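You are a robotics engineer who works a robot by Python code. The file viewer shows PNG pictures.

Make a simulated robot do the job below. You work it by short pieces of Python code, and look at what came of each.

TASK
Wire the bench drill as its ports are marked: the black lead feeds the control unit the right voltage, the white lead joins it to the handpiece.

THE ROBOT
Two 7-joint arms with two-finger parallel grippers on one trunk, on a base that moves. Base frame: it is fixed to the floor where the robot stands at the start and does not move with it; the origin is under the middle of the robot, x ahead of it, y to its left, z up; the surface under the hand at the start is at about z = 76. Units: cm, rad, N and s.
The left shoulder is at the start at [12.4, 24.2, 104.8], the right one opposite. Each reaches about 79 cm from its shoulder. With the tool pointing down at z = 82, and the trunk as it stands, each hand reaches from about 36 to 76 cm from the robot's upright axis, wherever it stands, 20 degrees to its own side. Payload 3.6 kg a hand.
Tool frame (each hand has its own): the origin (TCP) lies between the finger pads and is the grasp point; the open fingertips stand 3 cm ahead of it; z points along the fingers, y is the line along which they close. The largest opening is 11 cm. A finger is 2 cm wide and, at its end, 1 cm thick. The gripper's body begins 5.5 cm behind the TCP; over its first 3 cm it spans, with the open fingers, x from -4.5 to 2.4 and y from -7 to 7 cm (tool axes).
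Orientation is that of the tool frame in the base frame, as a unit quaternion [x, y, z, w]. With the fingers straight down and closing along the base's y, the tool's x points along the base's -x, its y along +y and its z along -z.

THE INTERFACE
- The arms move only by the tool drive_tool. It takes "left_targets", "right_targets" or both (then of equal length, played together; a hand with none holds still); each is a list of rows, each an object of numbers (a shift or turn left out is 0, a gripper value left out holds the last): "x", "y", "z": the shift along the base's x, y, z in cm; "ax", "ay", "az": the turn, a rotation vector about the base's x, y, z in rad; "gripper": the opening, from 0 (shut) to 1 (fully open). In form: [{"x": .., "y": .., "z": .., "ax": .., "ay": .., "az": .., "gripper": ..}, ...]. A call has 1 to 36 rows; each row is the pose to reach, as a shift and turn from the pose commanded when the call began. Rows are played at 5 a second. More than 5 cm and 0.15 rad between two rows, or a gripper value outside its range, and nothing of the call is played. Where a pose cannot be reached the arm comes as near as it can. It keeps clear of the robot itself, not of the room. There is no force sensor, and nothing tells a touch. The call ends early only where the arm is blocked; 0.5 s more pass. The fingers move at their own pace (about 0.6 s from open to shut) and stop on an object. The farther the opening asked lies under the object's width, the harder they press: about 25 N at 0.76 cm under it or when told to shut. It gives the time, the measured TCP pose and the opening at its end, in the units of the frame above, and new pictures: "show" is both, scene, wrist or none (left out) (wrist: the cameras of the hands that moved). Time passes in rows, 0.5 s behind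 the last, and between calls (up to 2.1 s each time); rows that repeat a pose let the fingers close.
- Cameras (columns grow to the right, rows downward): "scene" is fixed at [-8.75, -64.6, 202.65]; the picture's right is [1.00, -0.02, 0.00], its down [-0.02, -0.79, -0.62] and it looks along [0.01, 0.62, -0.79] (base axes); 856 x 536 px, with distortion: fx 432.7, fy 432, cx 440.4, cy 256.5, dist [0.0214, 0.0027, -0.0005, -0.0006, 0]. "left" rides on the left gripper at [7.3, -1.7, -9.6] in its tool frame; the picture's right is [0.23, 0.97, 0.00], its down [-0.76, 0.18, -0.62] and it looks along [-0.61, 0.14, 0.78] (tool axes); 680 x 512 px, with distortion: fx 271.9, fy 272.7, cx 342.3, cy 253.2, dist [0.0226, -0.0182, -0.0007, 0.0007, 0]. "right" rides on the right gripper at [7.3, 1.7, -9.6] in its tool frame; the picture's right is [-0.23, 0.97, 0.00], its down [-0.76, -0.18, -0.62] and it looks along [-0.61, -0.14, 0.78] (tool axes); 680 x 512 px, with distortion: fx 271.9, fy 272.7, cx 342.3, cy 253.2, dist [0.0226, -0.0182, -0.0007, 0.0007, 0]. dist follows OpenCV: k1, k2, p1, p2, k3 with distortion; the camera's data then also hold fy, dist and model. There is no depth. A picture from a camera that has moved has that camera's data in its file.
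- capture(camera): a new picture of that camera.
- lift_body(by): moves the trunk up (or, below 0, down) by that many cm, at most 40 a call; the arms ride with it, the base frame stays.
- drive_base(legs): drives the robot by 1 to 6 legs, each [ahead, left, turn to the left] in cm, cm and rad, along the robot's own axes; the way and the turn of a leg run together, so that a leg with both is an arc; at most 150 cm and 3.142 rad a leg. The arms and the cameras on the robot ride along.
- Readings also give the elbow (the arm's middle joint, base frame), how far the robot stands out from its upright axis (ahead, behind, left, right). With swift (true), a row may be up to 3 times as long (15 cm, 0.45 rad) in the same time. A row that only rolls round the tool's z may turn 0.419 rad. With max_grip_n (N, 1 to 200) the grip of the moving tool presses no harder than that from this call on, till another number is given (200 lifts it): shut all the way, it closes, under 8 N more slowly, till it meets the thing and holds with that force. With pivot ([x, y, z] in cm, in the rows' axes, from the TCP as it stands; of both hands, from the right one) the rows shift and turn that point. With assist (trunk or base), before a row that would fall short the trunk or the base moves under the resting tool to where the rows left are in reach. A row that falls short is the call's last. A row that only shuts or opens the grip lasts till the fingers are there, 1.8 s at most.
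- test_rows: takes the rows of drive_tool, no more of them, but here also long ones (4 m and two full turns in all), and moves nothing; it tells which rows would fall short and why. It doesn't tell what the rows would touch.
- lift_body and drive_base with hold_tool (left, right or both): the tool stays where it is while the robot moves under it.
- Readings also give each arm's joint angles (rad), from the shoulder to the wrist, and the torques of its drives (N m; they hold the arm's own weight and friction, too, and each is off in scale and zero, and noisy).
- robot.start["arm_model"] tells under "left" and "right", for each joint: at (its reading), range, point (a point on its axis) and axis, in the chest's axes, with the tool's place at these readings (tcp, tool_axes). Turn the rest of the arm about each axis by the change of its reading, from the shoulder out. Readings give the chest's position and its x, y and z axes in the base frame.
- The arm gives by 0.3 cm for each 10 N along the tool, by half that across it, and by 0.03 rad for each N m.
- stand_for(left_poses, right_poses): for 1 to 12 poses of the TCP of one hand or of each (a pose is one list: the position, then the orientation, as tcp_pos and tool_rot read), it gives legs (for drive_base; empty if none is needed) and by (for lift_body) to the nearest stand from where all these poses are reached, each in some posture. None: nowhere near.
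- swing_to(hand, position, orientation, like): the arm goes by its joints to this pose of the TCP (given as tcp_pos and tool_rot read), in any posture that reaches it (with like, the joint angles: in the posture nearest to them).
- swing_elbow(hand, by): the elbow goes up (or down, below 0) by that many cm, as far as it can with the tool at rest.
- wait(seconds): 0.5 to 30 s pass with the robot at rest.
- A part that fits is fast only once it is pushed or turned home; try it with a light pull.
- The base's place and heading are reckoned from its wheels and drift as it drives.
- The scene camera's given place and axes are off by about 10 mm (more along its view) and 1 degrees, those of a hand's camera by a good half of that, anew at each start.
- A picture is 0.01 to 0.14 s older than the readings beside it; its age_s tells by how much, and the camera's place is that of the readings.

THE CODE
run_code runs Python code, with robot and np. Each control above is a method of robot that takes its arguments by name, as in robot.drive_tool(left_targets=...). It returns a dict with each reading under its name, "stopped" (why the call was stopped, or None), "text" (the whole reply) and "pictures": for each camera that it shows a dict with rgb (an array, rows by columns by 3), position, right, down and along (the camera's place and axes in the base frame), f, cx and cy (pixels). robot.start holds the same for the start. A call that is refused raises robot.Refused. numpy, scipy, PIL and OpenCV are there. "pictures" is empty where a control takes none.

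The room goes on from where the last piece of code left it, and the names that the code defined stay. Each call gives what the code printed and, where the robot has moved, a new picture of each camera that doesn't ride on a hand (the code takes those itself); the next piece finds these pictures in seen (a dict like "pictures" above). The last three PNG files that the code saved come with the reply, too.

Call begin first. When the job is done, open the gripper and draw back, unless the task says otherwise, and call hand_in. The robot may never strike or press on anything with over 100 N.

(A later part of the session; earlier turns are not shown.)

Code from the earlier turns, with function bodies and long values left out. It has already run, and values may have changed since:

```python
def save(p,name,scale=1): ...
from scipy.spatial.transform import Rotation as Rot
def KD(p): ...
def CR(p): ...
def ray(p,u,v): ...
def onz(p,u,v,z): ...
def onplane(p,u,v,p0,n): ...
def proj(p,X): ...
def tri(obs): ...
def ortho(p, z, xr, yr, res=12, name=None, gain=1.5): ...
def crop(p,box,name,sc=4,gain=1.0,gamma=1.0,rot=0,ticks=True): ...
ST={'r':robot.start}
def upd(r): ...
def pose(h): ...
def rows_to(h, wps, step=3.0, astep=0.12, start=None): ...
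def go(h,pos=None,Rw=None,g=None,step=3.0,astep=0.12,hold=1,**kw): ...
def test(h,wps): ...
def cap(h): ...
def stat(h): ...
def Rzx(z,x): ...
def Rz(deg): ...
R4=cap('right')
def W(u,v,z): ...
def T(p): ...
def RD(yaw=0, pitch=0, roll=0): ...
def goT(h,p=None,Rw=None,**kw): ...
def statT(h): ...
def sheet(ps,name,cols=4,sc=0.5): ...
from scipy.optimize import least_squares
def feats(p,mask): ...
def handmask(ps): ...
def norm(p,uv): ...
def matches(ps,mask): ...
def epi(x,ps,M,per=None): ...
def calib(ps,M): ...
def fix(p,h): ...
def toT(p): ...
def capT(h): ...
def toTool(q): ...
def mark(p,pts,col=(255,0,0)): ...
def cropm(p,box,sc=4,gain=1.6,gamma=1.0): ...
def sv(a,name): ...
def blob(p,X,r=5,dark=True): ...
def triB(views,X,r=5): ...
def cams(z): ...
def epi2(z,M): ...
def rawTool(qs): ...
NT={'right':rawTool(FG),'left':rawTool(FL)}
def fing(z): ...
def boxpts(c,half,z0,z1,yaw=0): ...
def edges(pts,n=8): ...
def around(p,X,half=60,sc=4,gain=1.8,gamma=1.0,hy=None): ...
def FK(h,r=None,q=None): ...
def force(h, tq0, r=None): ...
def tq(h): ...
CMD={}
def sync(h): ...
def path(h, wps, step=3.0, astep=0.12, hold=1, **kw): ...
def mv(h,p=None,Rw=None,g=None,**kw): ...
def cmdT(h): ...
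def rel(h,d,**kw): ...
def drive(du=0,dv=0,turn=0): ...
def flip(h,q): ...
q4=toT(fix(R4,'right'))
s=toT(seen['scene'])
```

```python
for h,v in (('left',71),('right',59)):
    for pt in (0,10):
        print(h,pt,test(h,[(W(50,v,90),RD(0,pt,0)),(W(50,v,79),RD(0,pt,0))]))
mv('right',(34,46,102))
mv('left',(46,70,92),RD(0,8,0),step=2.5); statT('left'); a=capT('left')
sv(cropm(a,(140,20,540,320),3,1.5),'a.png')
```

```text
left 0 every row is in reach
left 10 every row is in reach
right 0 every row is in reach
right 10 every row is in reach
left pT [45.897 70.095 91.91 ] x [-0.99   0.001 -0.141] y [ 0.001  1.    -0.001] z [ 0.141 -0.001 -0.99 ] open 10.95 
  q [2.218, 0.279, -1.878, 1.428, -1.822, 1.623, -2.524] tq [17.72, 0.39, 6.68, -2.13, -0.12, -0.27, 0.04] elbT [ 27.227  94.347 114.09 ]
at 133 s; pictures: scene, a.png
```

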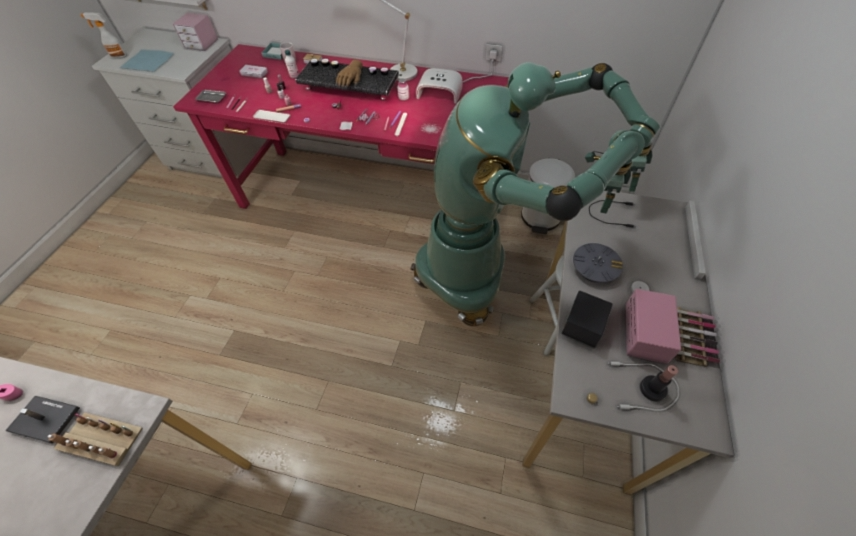

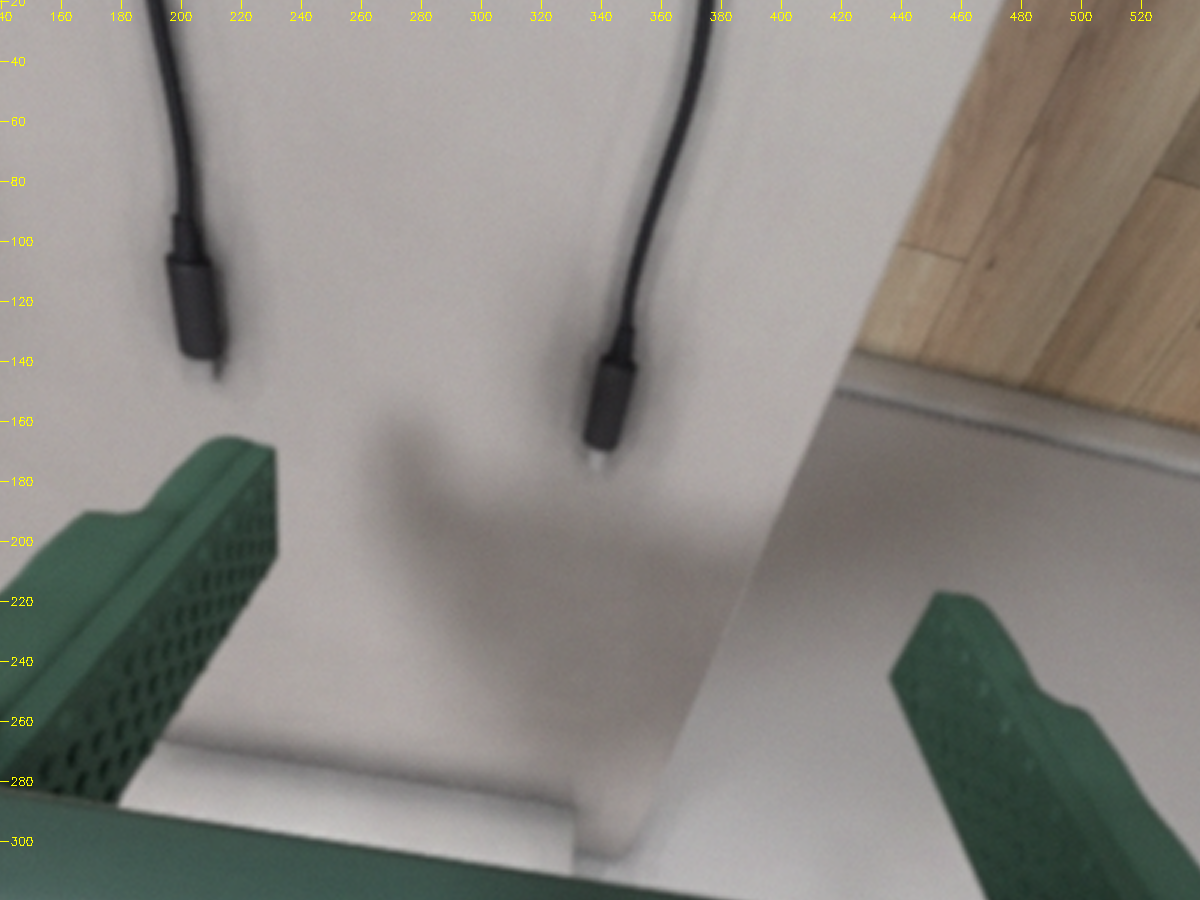

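```python
V=[]
for p in ((50,70.5,83),(56,70.5,83),(53,65,83)):
    mv('left',p,RD(0,5,0),step=2,hold=2); V.append(capT('left'))
sv(np.hstack([ortho(x,76.5,(44,56),(66,75),50,gain=1.5) for x in V]),'a.png')
sv(np.hstack([around(x,(50.2,70.5,76.5),40,6,1.6,0.8,60) for x in V]),'b.png')
sv(np.hstack([ortho(x,76.5,(44,56),(54,63),50,gain=1.5) for x in V]),'c.png')
```

```text
at 138 s; pictures: scene, a.png, b.png, c.png
```

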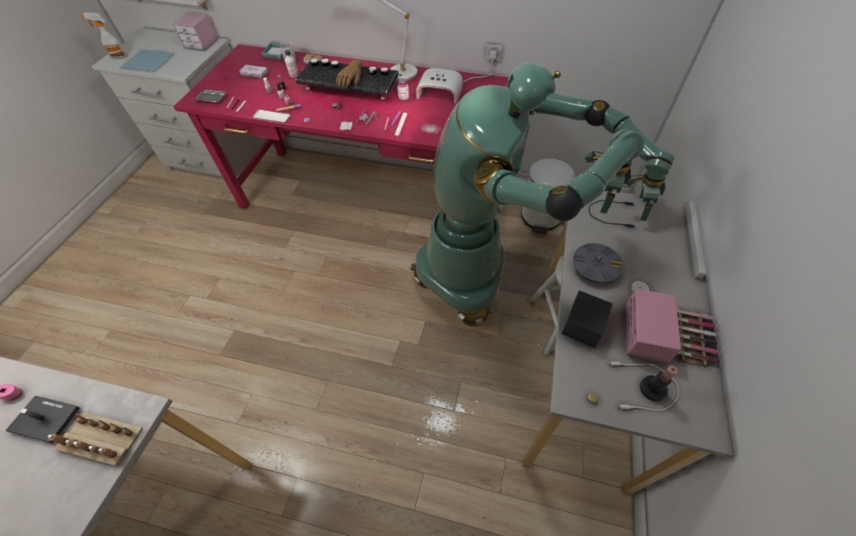

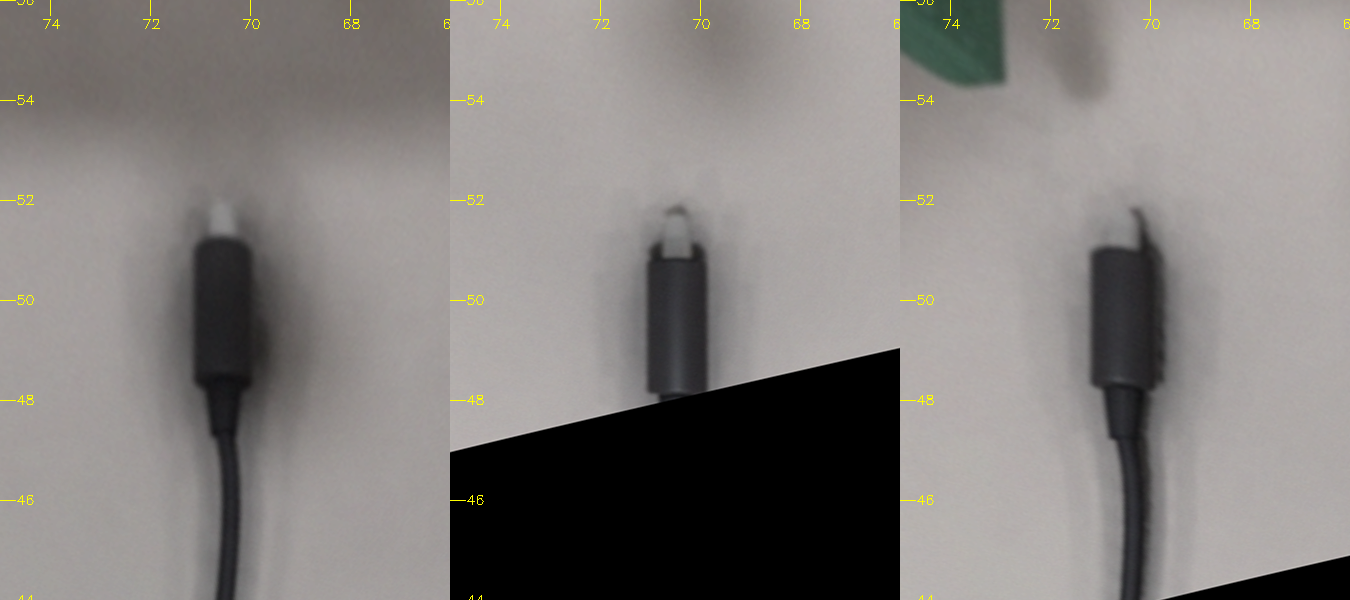

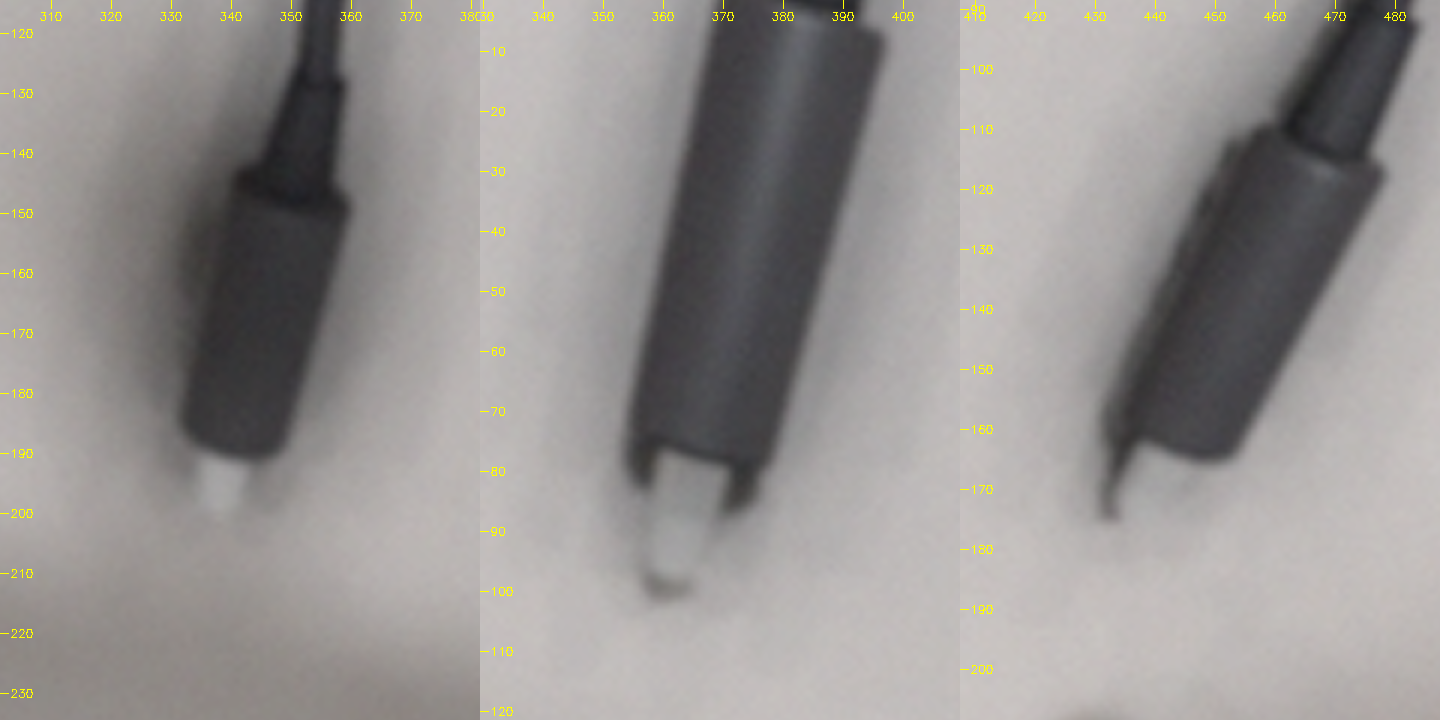

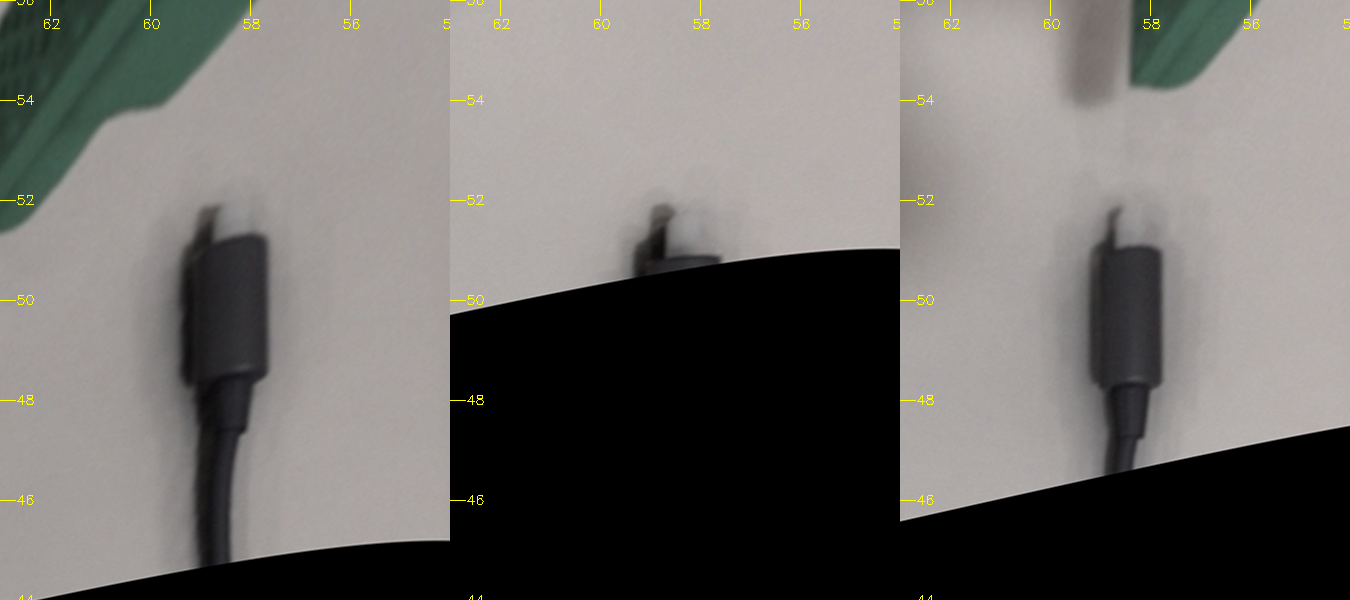

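```python
mv('left',(50,65,80.2),RD(0,5,0),g=0.3,step=1.5,hold=2)
mv('left',(50,65,79.6),step=0.2); t0=tq('left'); print(T(pose('left')[0]))
for z in np.arange(79.4,78.3,-0.15):
    mv('left',(50,65,z),step=0.2); F_=force('left',t0); print(round(z,2),T(pose('left')[0]),F_)
    if F_[2]<-5: break
mv('left',(50,65,82),step=1)
```

```text
[50.012 65.061 79.69 ]
79.4 [49.861 65.082 79.47 ] [0.51  0.048 0.23 ]
79.25 [49.804 65.025 79.26 ] [0.454 0.061 0.08 ]
79.1 [49.78  65.111 79.18 ] [0.511 0.275 0.029]
78.95 [49.813 65.068 79.04 ] [-0.012  0.204 -0.419]
78.8 [49.813 65.068 79.04 ] [-0.638 -0.657 -5.11 ]
at 144 s; pictures: scene
```

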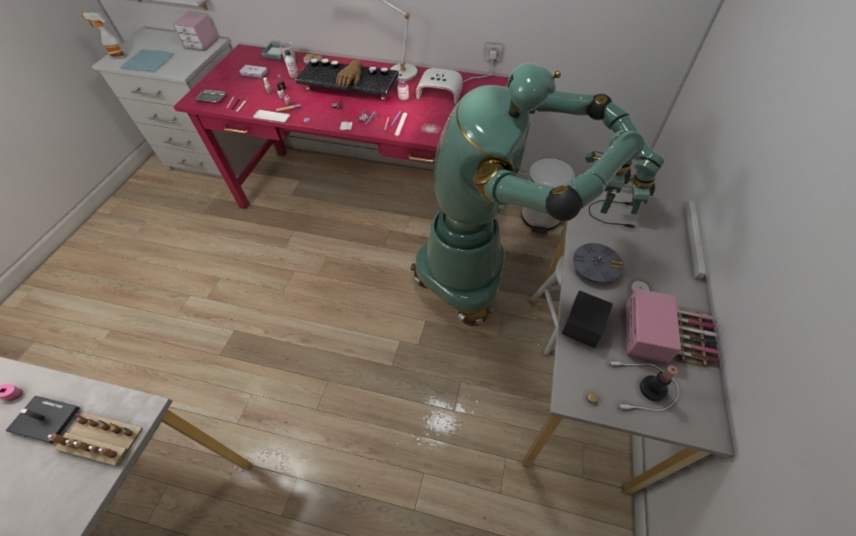

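```python
def plugpts(c,ax):
    # c: centre of the body; returns tail, body rear, body front, pin tip
    c=np.array(c,float);ax=np.array(ax,float);ax/=np.linalg.norm(ax)
    return [c-2.4*ax,c-1.4*ax,c+1.4*ax,c+2.35*ax]
def plugmodel(c,ax,n=10):
    c=np.array(c,float);ax=np.array(ax,float);ax/=np.linalg.norm(ax)
    e1=np.cross(ax,[0.1,0.9,0.2] if abs(ax[1])<0.8 else [1,0,0]);e1/=np.linalg.norm(e1);e2=np.cross(ax,e1)
    pts=[c+2.35*ax,c-2.4*ax]
    for s,r in ((-1.4,0.575),(1.4,0.575)):
        pts+=[c+s*ax+r*(np.cos(t)*e1+np.sin(t)*e2) for t in np.linspace(0,2*np.pi,n,endpoint=False)]
    return np.array(pts)
mv('left',(49.45,70.5,82),RD(-0.3,5,0),g=0.3,step=1.5)
mv('left',(49.45,70.5,79.05),step=0.6,hold=2); statT('left')
a=capT('left'); sv(around(mark(a,plugmodel((49.7,70.55,76.5),(1,0,0))),(49.7,70.55,76.5),70,6,1.6,0.8),'a.png')
```

```text
left pT [49.265 70.562 79.08 ] x [-0.996  0.002 -0.089] y [ 0.003  1.    -0.002] z [ 0.089 -0.002 -0.996] open 3.26 
  q [1.963, 0.197, -1.955, 1.19, -1.836, 1.44, -2.58] tq [18.81, -0.21, 5.93, -1.52, 0.01, -0.15, 0.02] elbT [ 28.945  91.482 106.04 ]
at 147 s; pictures: scene, a.png
```

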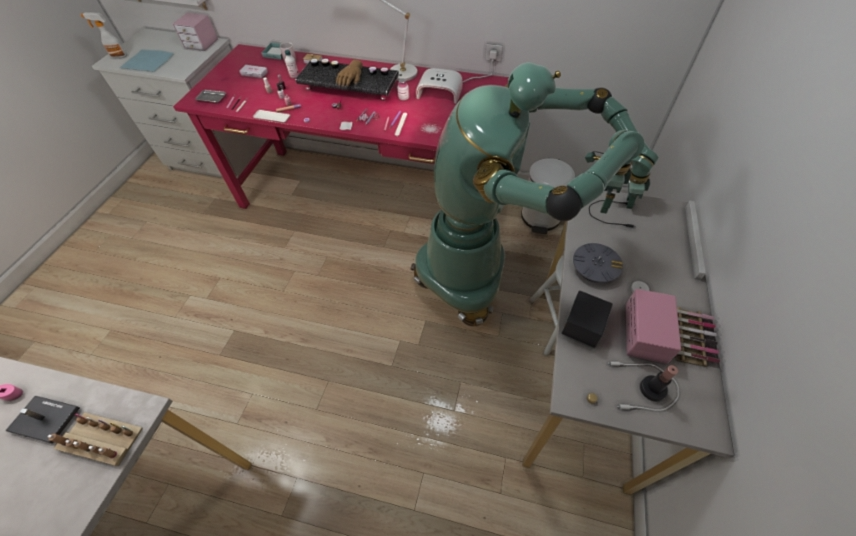

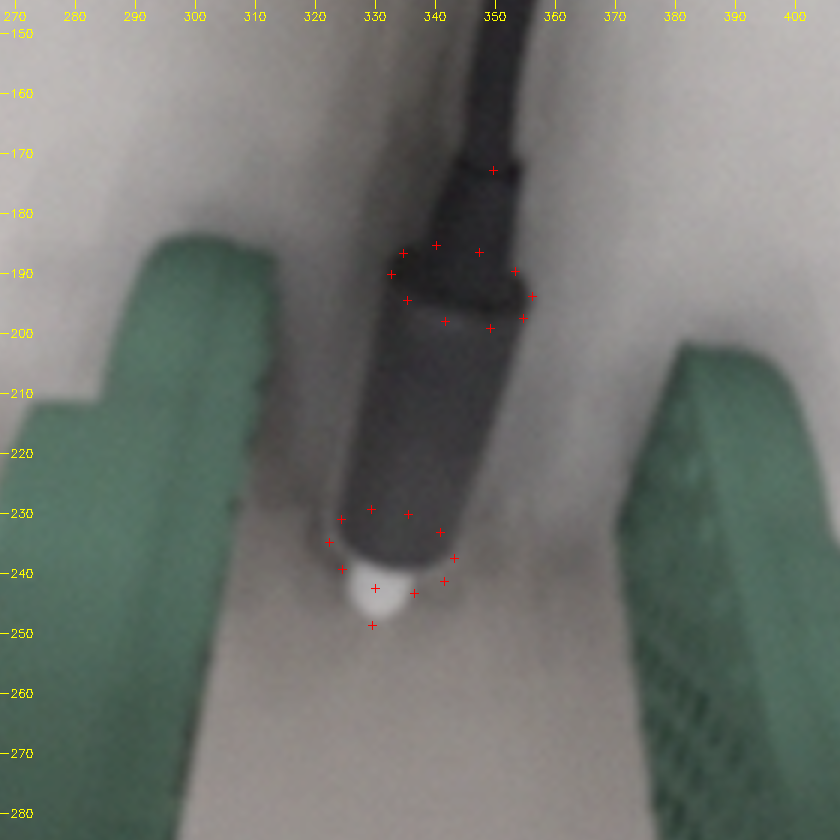

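```python
def plugpts(c,ax):
    c=np.array(c,float);ax=np.array(ax,float);ax/=np.linalg.norm(ax)
    return [c-2.35*ax,c-1.35*ax,c+1.35*ax,c+2.25*ax]
def plugmodel(c,ax,n=10):
    c=np.array(c,float);ax=np.array(ax,float);ax/=np.linalg.norm(ax)
    e1=np.cross(ax,[0.1,0.9,0.2] if abs(ax[1])<0.8 else [1,0,0]);e1/=np.linalg.norm(e1);e2=np.cross(ax,e1)
    pts=[c+2.25*ax,c-2.35*ax]
    for s,r in ((-1.35,0.56),(1.35,0.56)):
        pts+=[c+s*ax+r*(np.cos(t)*e1+np.sin(t)*e2) for t in np.linspace(0,2*np.pi,n,endpoint=False)]
    return np.array(pts)
def camTool(q):
    # camera in the tool frame, from the averaged mount
    o=fix(dict(q['raw'],**{k:NT[q['h']][k] for k in ('position','right','down','along')}),q['h']); return o
def setheld(h,q,c,ax):
    cc=q['R'].inv().apply(np.array(c)-q['tcp']); aa=q['R'].inv().apply(ax); cc[1]=0; aa[1]=0; HELD[h]=(cc,aa/np.linalg.norm(aa)); print(HELD[h])
def showheld(q,sc=7,half=55):
    t=camTool(q); c,ax=HELD[q['h']]; return around(mark(t,plugmodel(c,ax)),c,half,sc,1.7,0.75)
HELD={}
setheld('left',a,(49.6,70.55,76.5),(1,0,0))
mv('left',g=0.16,hold=1); mv('left',g=0,hold=3); b=capT('left'); print(b['open'])
rel('left',(0,0,2.5),step=0.8); c=capT('left'); print(c['open'])
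sv(np.hstack([showheld(b),showheld(c)]),'a.png')
```

```text
(array([-0.104,  0.   ,  2.6  ]), array([-0.996,  0.   ,  0.089]))
1.1
1.1
at 150 s; pictures: scene, a.png
```

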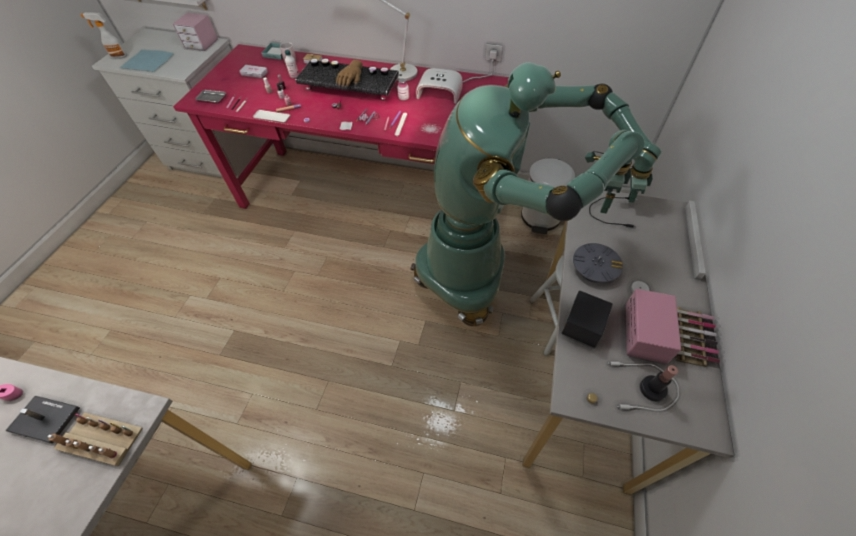

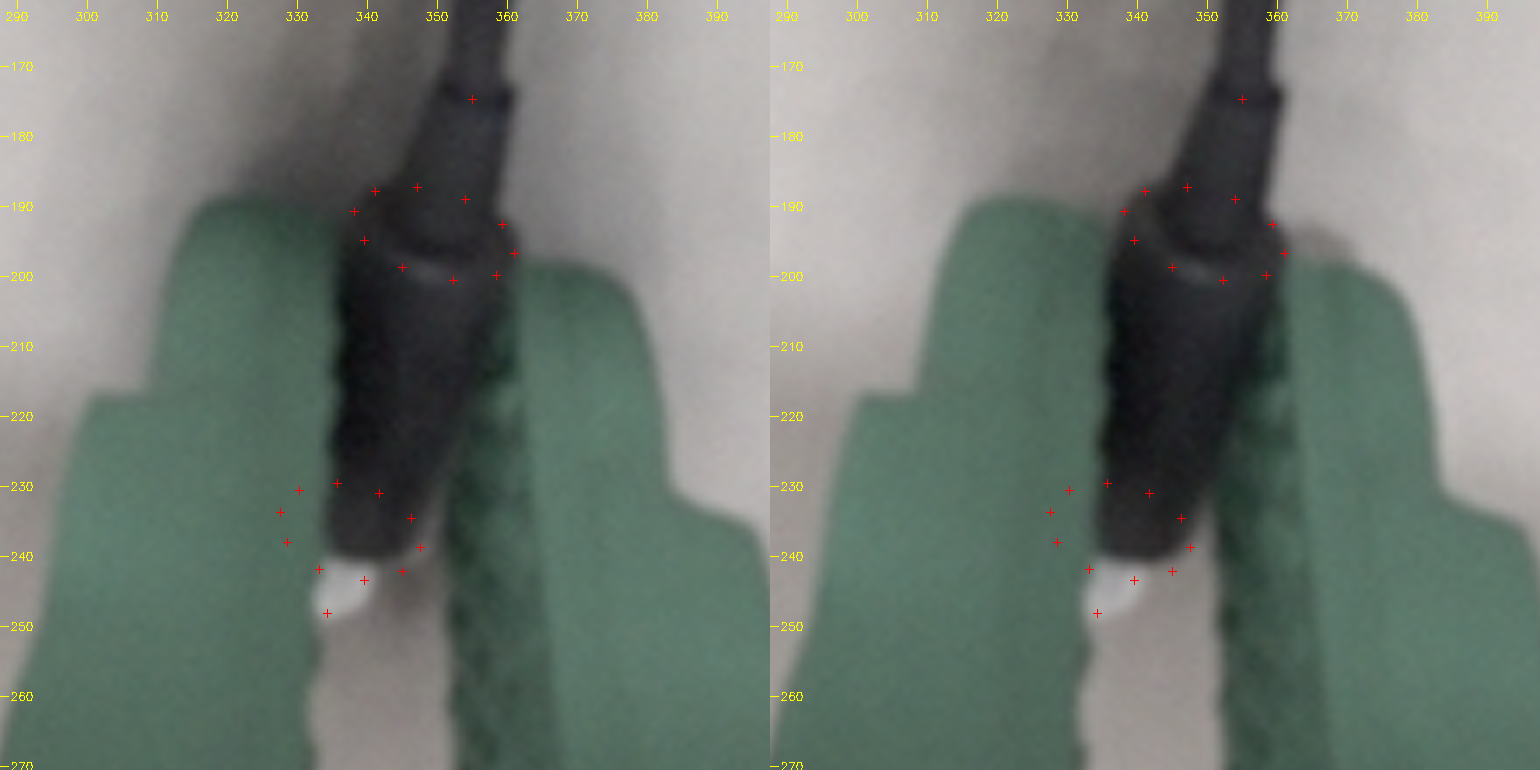

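```python
HELD['left']=(HELD['left'][0]+[0.1,0,0],HELD['left'][1])
mv('left',(47,77.5,81.5),RD(12,5,0),step=1.2)
mv('right',(46,56,92),RD(0,5,0))
V=[]
for p in ((50,58,83),(53,54,83)):
    mv('right',p,RD(0,5,0),step=2,hold=2); V.append(capT('right'))
statT('right')
sv(np.hstack([ortho(x,76.5,(44,56),(54,63),50,gain=1.8) for x in V]),'c.png')
sv(cropm(V[0],(0,0,680,380),1.8,1.7),'b.png')
```

```text
right pT [52.612 54.004 83.08 ] x [-0.996  0.003 -0.089] y [0.003 1.    0.   ] z [ 0.089 -0.    -0.996] open 10.97 
  q [1.97, 0.199, -1.866, 1.011, -1.871, 1.583, -2.831] tq [20.08, -0.45, 5.02, -1.16, -0.12, -0.08, 0.06] elbT [ 28.507  36.371 106.49 ]
at 158 s; pictures: scene, c.png, b.png
```

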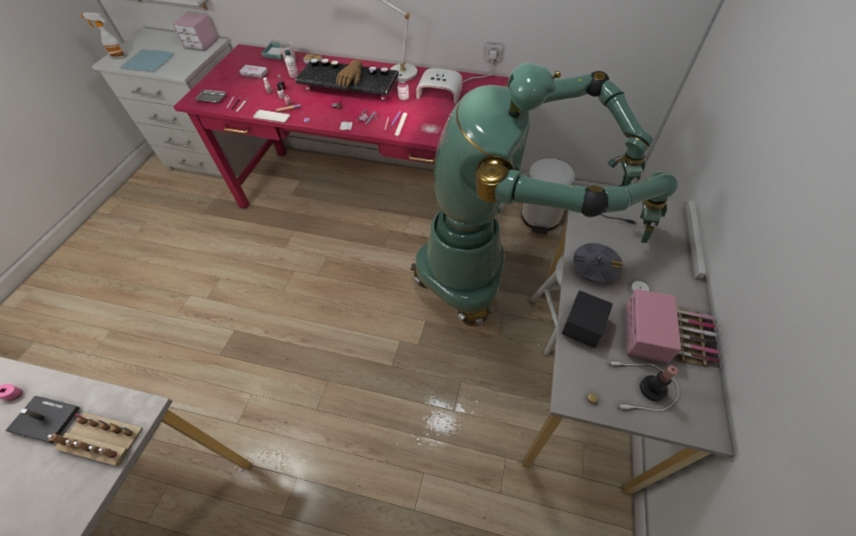

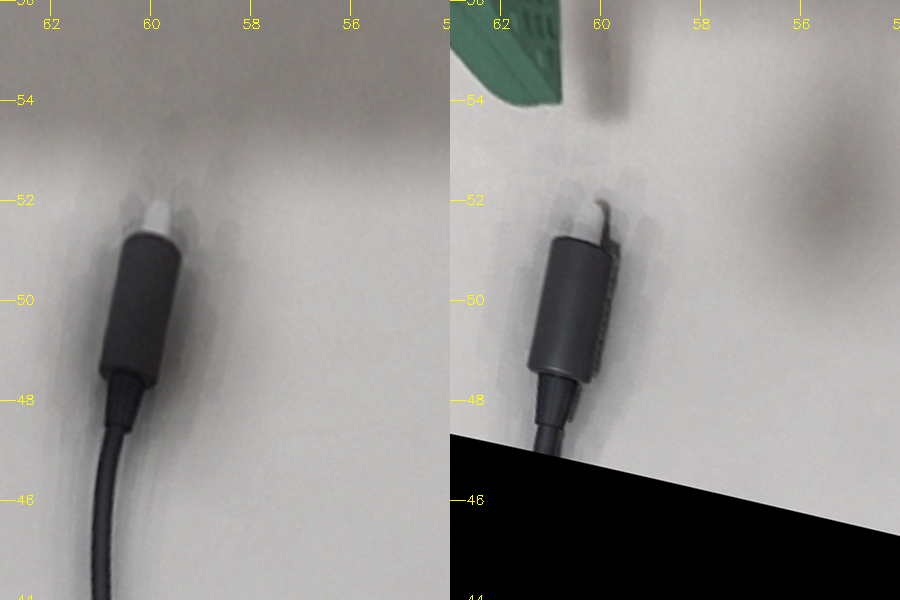

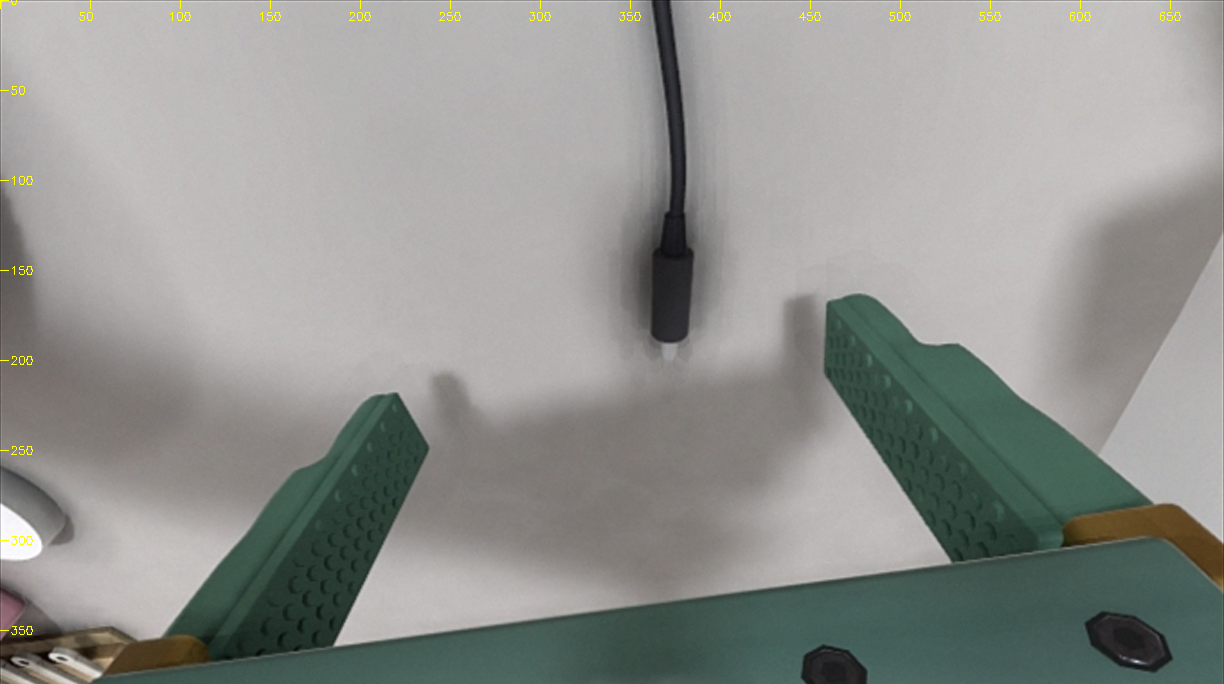

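```python
mv('right',(49.7,60.4,81.5),RD(-10,5,0),g=0.33,step=1.5,hold=3); a=capT('right'); statT('right')
upd(robot.wait(seconds=2)); b=capT('right')
sv(np.hstack([ortho(x,76.5,(44,56),(56,65),50,gain=1.8) for x in (a,b)]),'c.png')
```

```text
right pT [49.48  60.431 81.72 ] x [-0.982  0.168 -0.087] y [ 0.169  0.986 -0.003] z [ 0.085 -0.018 -0.996] open 3.65 
  q [1.951, 0.093, -1.859, 1.075, -1.915, 1.583, -2.485] tq [19.19, 0.84, 5.42, -1.18, 0.0, -0.06, -0.03] elbT [ 28.777  39.59  106.1  ]
at 165 s; pictures: scene, c.png
```

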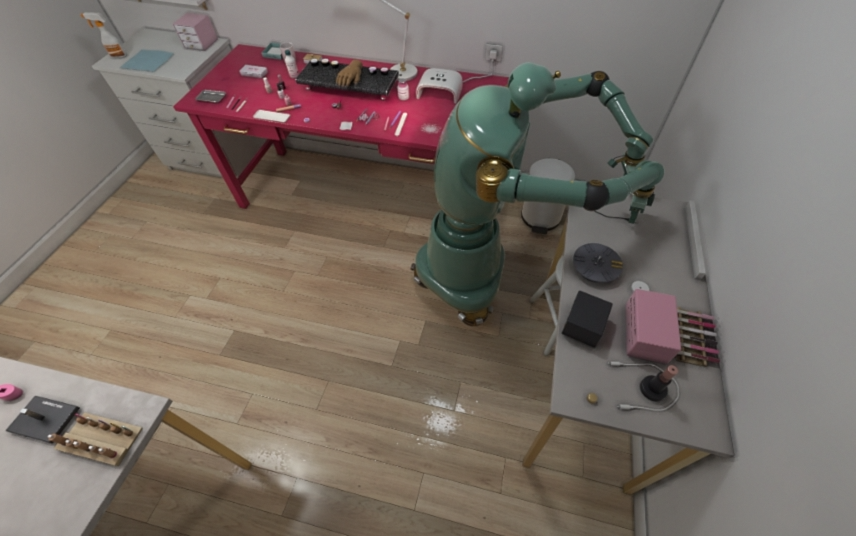

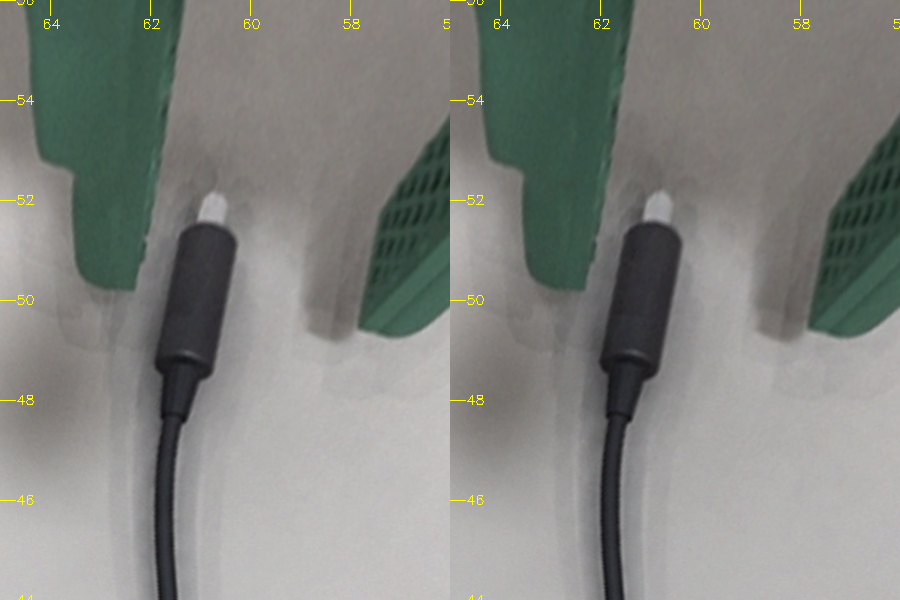

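```python
mv('right',(49.85,61.2,80.3),step=0.6); t0=tq('right')
mv('right',(49.85,61.2,78.95),step=0.5,hold=1); print(force('right',t0)); a=capT('right'); statT('right')
mv('right',g=0.16,hold=1); mv('right',g=0,hold=3); b=capT('right'); print(b['open'])
setheld('right',b,(50.0,61.2,76.5),Rz(-10).apply([1,0,0]))
rel('right',(0,0,2.5),step=0.8); c=capT('right'); print(c['open'])
sv(np.hstack([showheld(x,5) for x in (a,b,c)]),'a.png')
```

```text
[-1.208 -1.203 -2.182]
right pT [49.736 61.342 79.02 ] x [-0.982  0.168 -0.086] y [ 0.169  0.986 -0.001] z [ 0.085 -0.016 -0.996] open 3.73 
  q [1.899, 0.052, -1.868, 1.012, -1.923, 1.543, -2.482] tq [17.26, 0.54, 4.46, -0.84, -0.07, 0.25, 0.03] elbT [ 28.802  40.957 104.31 ]
1.13
(array([-0.107,  0.   ,  2.649]), array([-0.996,  0.   ,  0.084]))
0.0
at 170 s; pictures: scene, a.png
```

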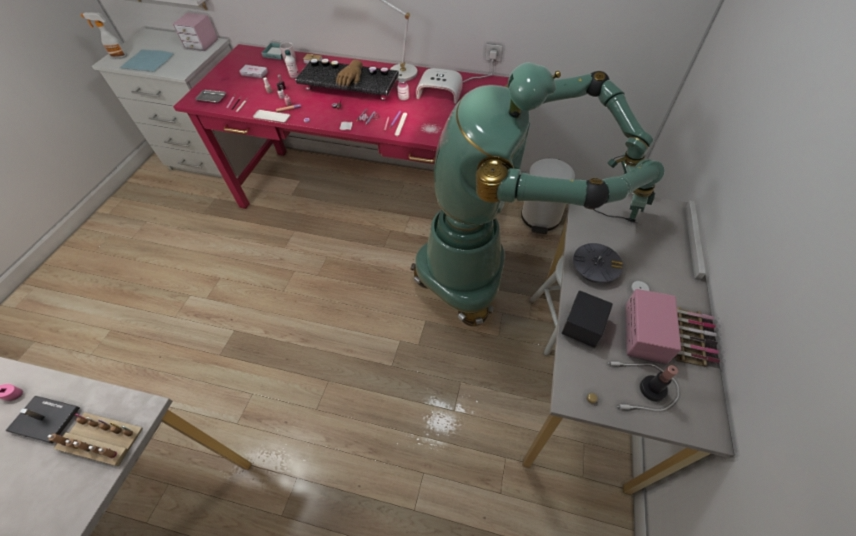

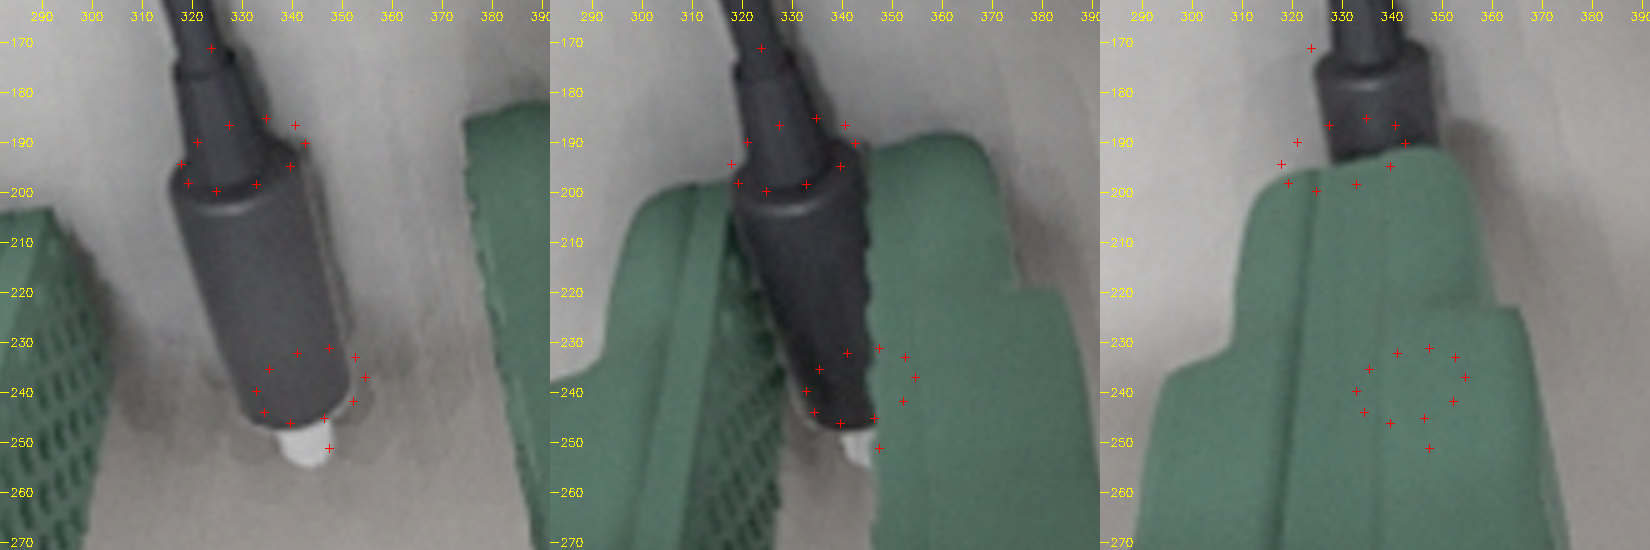

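```python
l=capT('left'); print(l['open'])
mv('right',(50,56,81.5),g=0.33,step=1.5,hold=2)
a=capT('right')
mv('right',(50,56,79.9),step=0.6,hold=1)
mv('right',(50,56,79.5),step=0.2); t0=tq('right'); print(T(pose('right')[0]))
for z in np.arange(79.3,78.0,-0.12):
    mv('right',(50,56,z),step=0.2); F_=force('right',t0); print(round(z,2),T(pose('right')[0]),F_)
    if F_[2]<-6: break
mv('right',(50,56,81.7),step=1)
mv('right',(49.7,61,81.7),step=1.5,hold=2); b=capT('right')
sv(showheld(l),'a.png')
sv(np.hstack([ortho(x,76.5,(44,56),(56,65),50,gain=1.8) for x in (a,b)]),'c.png')
```

```text
1.1
[50.018 56.097 79.5  ]
79.3 [49.771 56.163 79.33 ] [-0.48   0.009  1.171]
79.18 [49.787 56.106 79.15 ] [ 0.124 -0.095 -0.115]
79.06 [49.836 56.265 79.06 ] [-0.004  0.262 -0.202]
78.94 [49.815 56.269 79.03 ] [-0.916 -0.663 -1.136]
78.82 [49.815 56.269 79.03 ] [-1.469 -0.267 -5.511]
78.7 [49.805 56.266 79.03 ] [-0.805  0.217 -8.253]
at 179 s; pictures: scene, a.png, c.png
```

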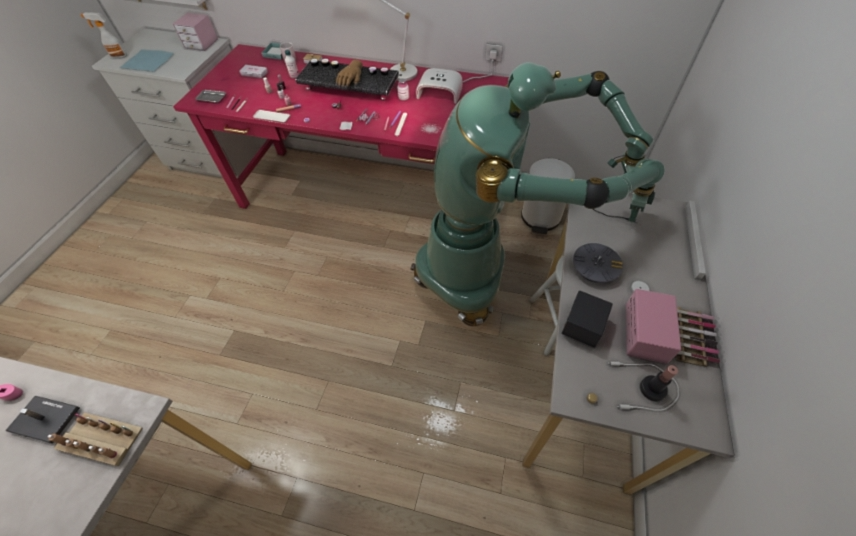

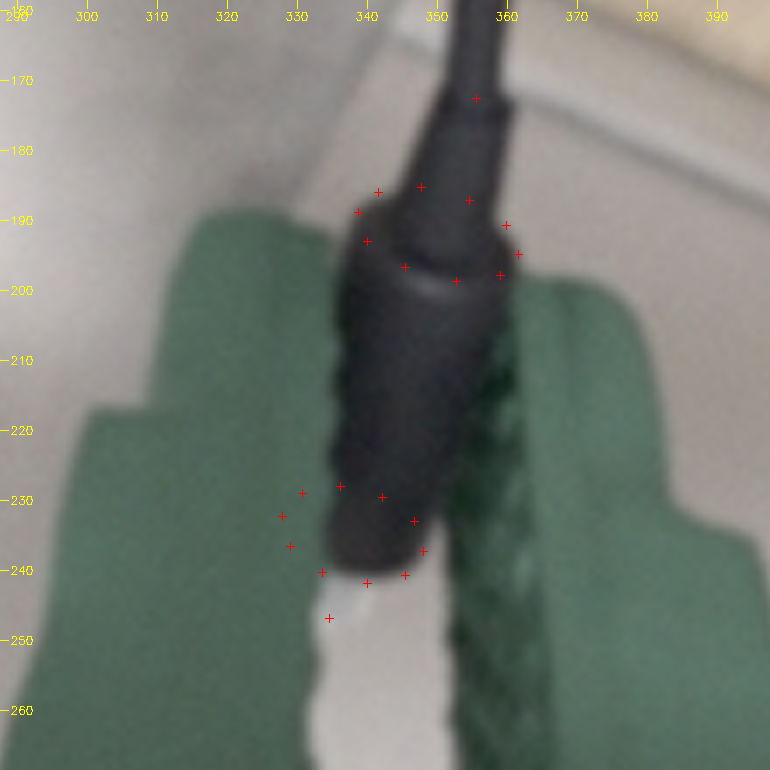

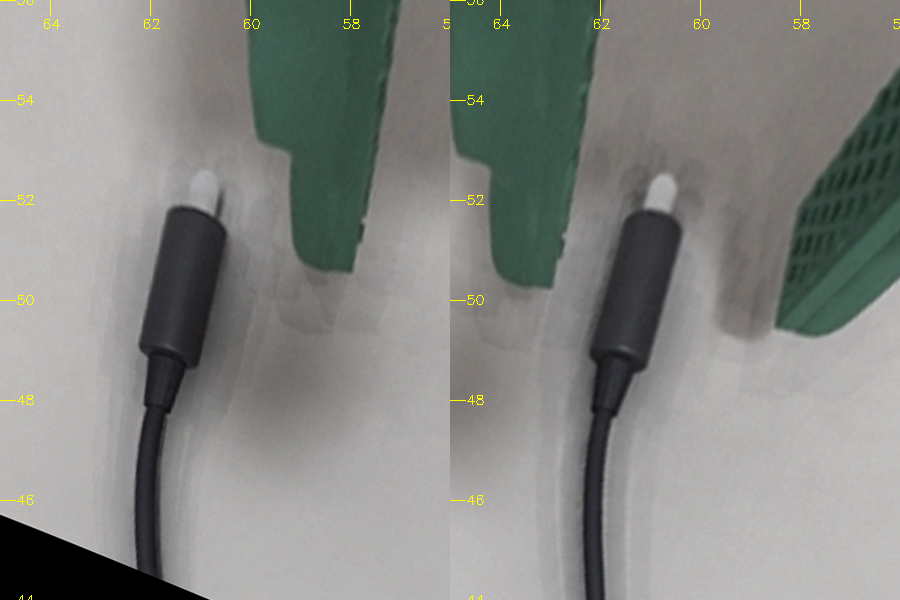

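```python
mv('right',(50.25,61.35,80.3),RD(-13,0,0),step=0.6); t0=tq('right')
mv('right',(50.25,61.35,78.92),step=0.5,hold=1); print(force('right',t0)); a=capT('right'); statT('right')
mv('right',g=0.16,hold=1); mv('right',g=0,hold=5); b=capT('right'); print(b['open'],force('right',t0))
setheld('right',b,(50.25,61.35,76.5),Rz(-13).apply([1,0,0]))
V=[]
for dz in (0.15,0.2,0.3,0.5):
    rel('right',(0,0,dz),step=0.3); V.append(capT('right')); print(V[-1]['open'],V[-1]['tcp'],force('right',t0))
sv(np.vstack([np.hstack([showheld(x,5) for x in (a,b,V[0])]),np.hstack([showheld(x,5) for x in V[1:]])]),'a.png')
```

```text
[ 0.079  0.114 -3.385]
right pT [50.172 61.38  78.94 ] x [-0.974  0.227 -0.   ] y [ 0.227  0.974 -0.002] z [ 0.    -0.002 -1.   ] open 3.59 
  q [1.881, -0.009, -1.876, 0.846, -1.841, 1.614, -2.576] tq [17.16, 0.21, 4.1, -0.85, 0.07, -0.04, 0.09] elbT [ 28.872  43.062 103.76 ]
1.14 [-0.741 -0.319 -4.175]
(array([-0.173,  0.   ,  2.51 ]), array([-1.,  0.,  0.]))
1.14 [50.062 61.402 79.01 ] [-0.427 -0.648  0.481]
1.14 [50.091 61.41  79.21 ] [-0.359 -0.649  1.188]
1.14 [50.254 61.382 79.57 ] [-0.32  -0.348  0.753]
1.14 [50.186 61.405 80.14 ] [-0.499 -0.532  1.242]
at 186 s; pictures: scene, a.png
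```

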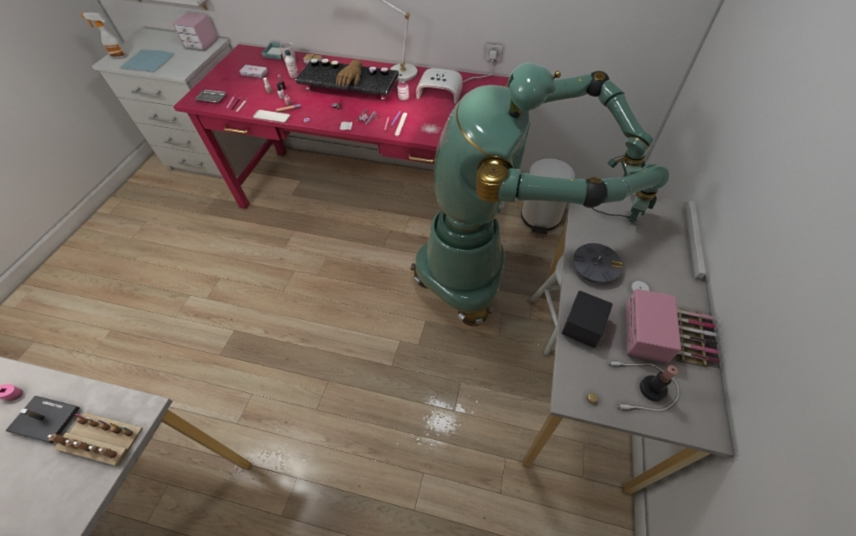

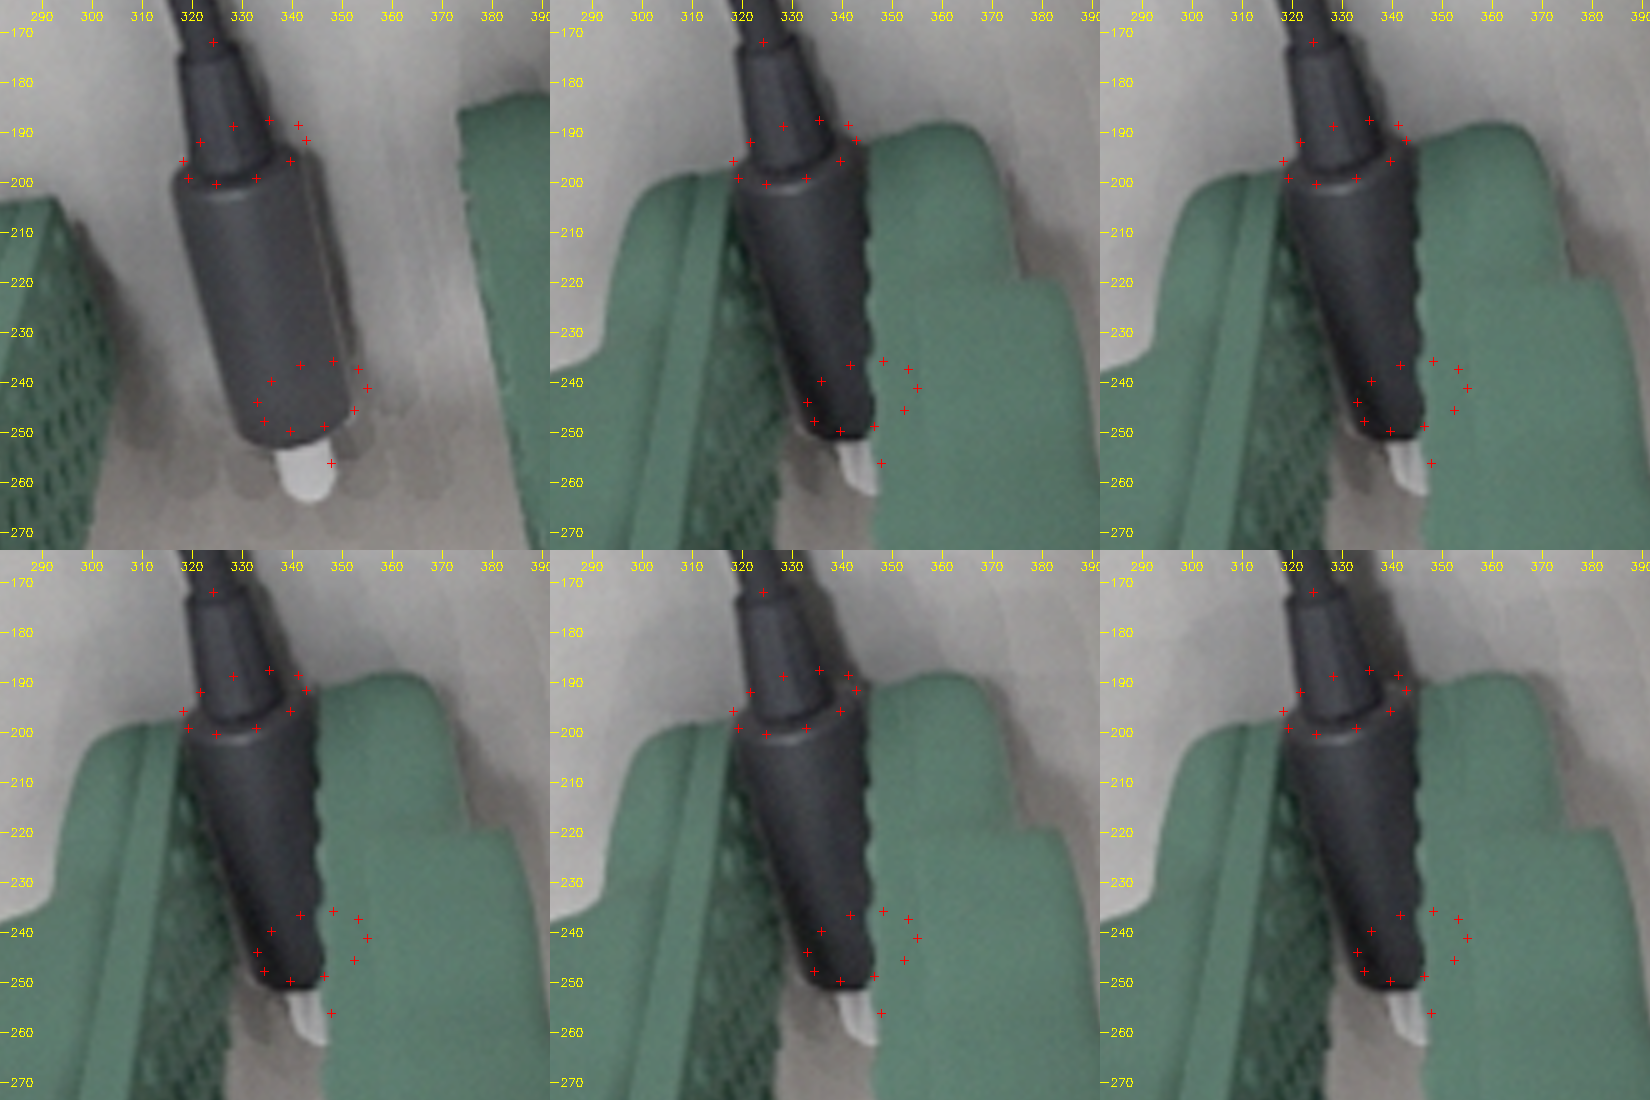

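```python
def mv2(pl,Rl,pr,Rr,step=2.0,astep=0.1,hold=1):
    tg={'left':(pl,Rl),'right':(pr,Rr)}; n=1; D={}
    for h,(p,Rw) in tg.items():
        d=np.zeros(3) if p is None else W(*p)-CMD[h][0]; a=np.zeros(3) if Rw is None else (Rw*CMD[h][1].inv()).as_rotvec()
        D[h]=(d,a); n=max(n,int(np.ceil(max(np.linalg.norm(d)/step,np.linalg.norm(a)/astep))))
    ts=list(np.arange(1,n+1)/n)+[1.]*hold
    rows={h+'_targets':[dict(zip(('x','y','z','ax','ay','az'),map(float,np.r_[d*t,a*t]))) for t in ts] for h,(d,a) in D.items()}
    r=upd(robot.drive_tool(**rows))
    for h,(d,a) in D.items():
        CMD[h]=(CMD[h][0]+d,Rot.from_rotvec(a)*CMD[h][1]); p,Rw=pose(h); dp=np.linalg.norm(p-CMD[h][0]); da=(Rw*CMD[h][1].inv()).magnitude()
        if r['stopped'] or dp>0.6 or da>0.04: print('OFF',h,round(dp,2),round(da,3),r['text'][:300]); sync(h)
    print('open',r['left_opening'],r['right_opening']); return r
mv2((45,77,86),RD(12,5,0),(46,59,86),RD(-15,0,0),step=0.8)
mv2((38,76,103),RD(15,5,0),(38,55,103),RD(-20,0,0),step=1.5)
l=capT('left'); r_=capT('right'); sv(np.hstack([showheld(l,5),showheld(r_,5)]),'a.png')
sv(cropm(seen['scene'],(520,60,720,260),4),'b.png')
statT('left');statT('right')
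```

```text
open 1.1 1.13
open 1.1 1.13
left pT [ 37.838  76.068 102.95 ] x [-0.961 -0.26  -0.092] y [-0.262  0.965  0.006] z [ 0.087  0.03  -0.996] open 1.1 
  q [2.512, 0.494, -1.848, 1.702, -1.702, 1.873, -2.339] tq [14.45, -0.93, 6.15, -3.64, 0.02, -0.12, -0.04] elbT [ 21.772 100.659 120.97 ]
right pT [ 37.886  55.088 103.23 ] x [-0.941  0.338  0.001] y [0.338 0.941 0.004] z [ 0.     0.004 -1.   ] open 1.13 
  q [2.4, 0.405, -1.726, 1.573, -1.745, 1.995, -2.323] tq [15.6, -0.11, 5.82, -2.88, 0.0, 0.04, -0.01] elbT [ 23.049  30.084 119.2  ]
at 191 s; pictures: scene, a.png, b.png
```

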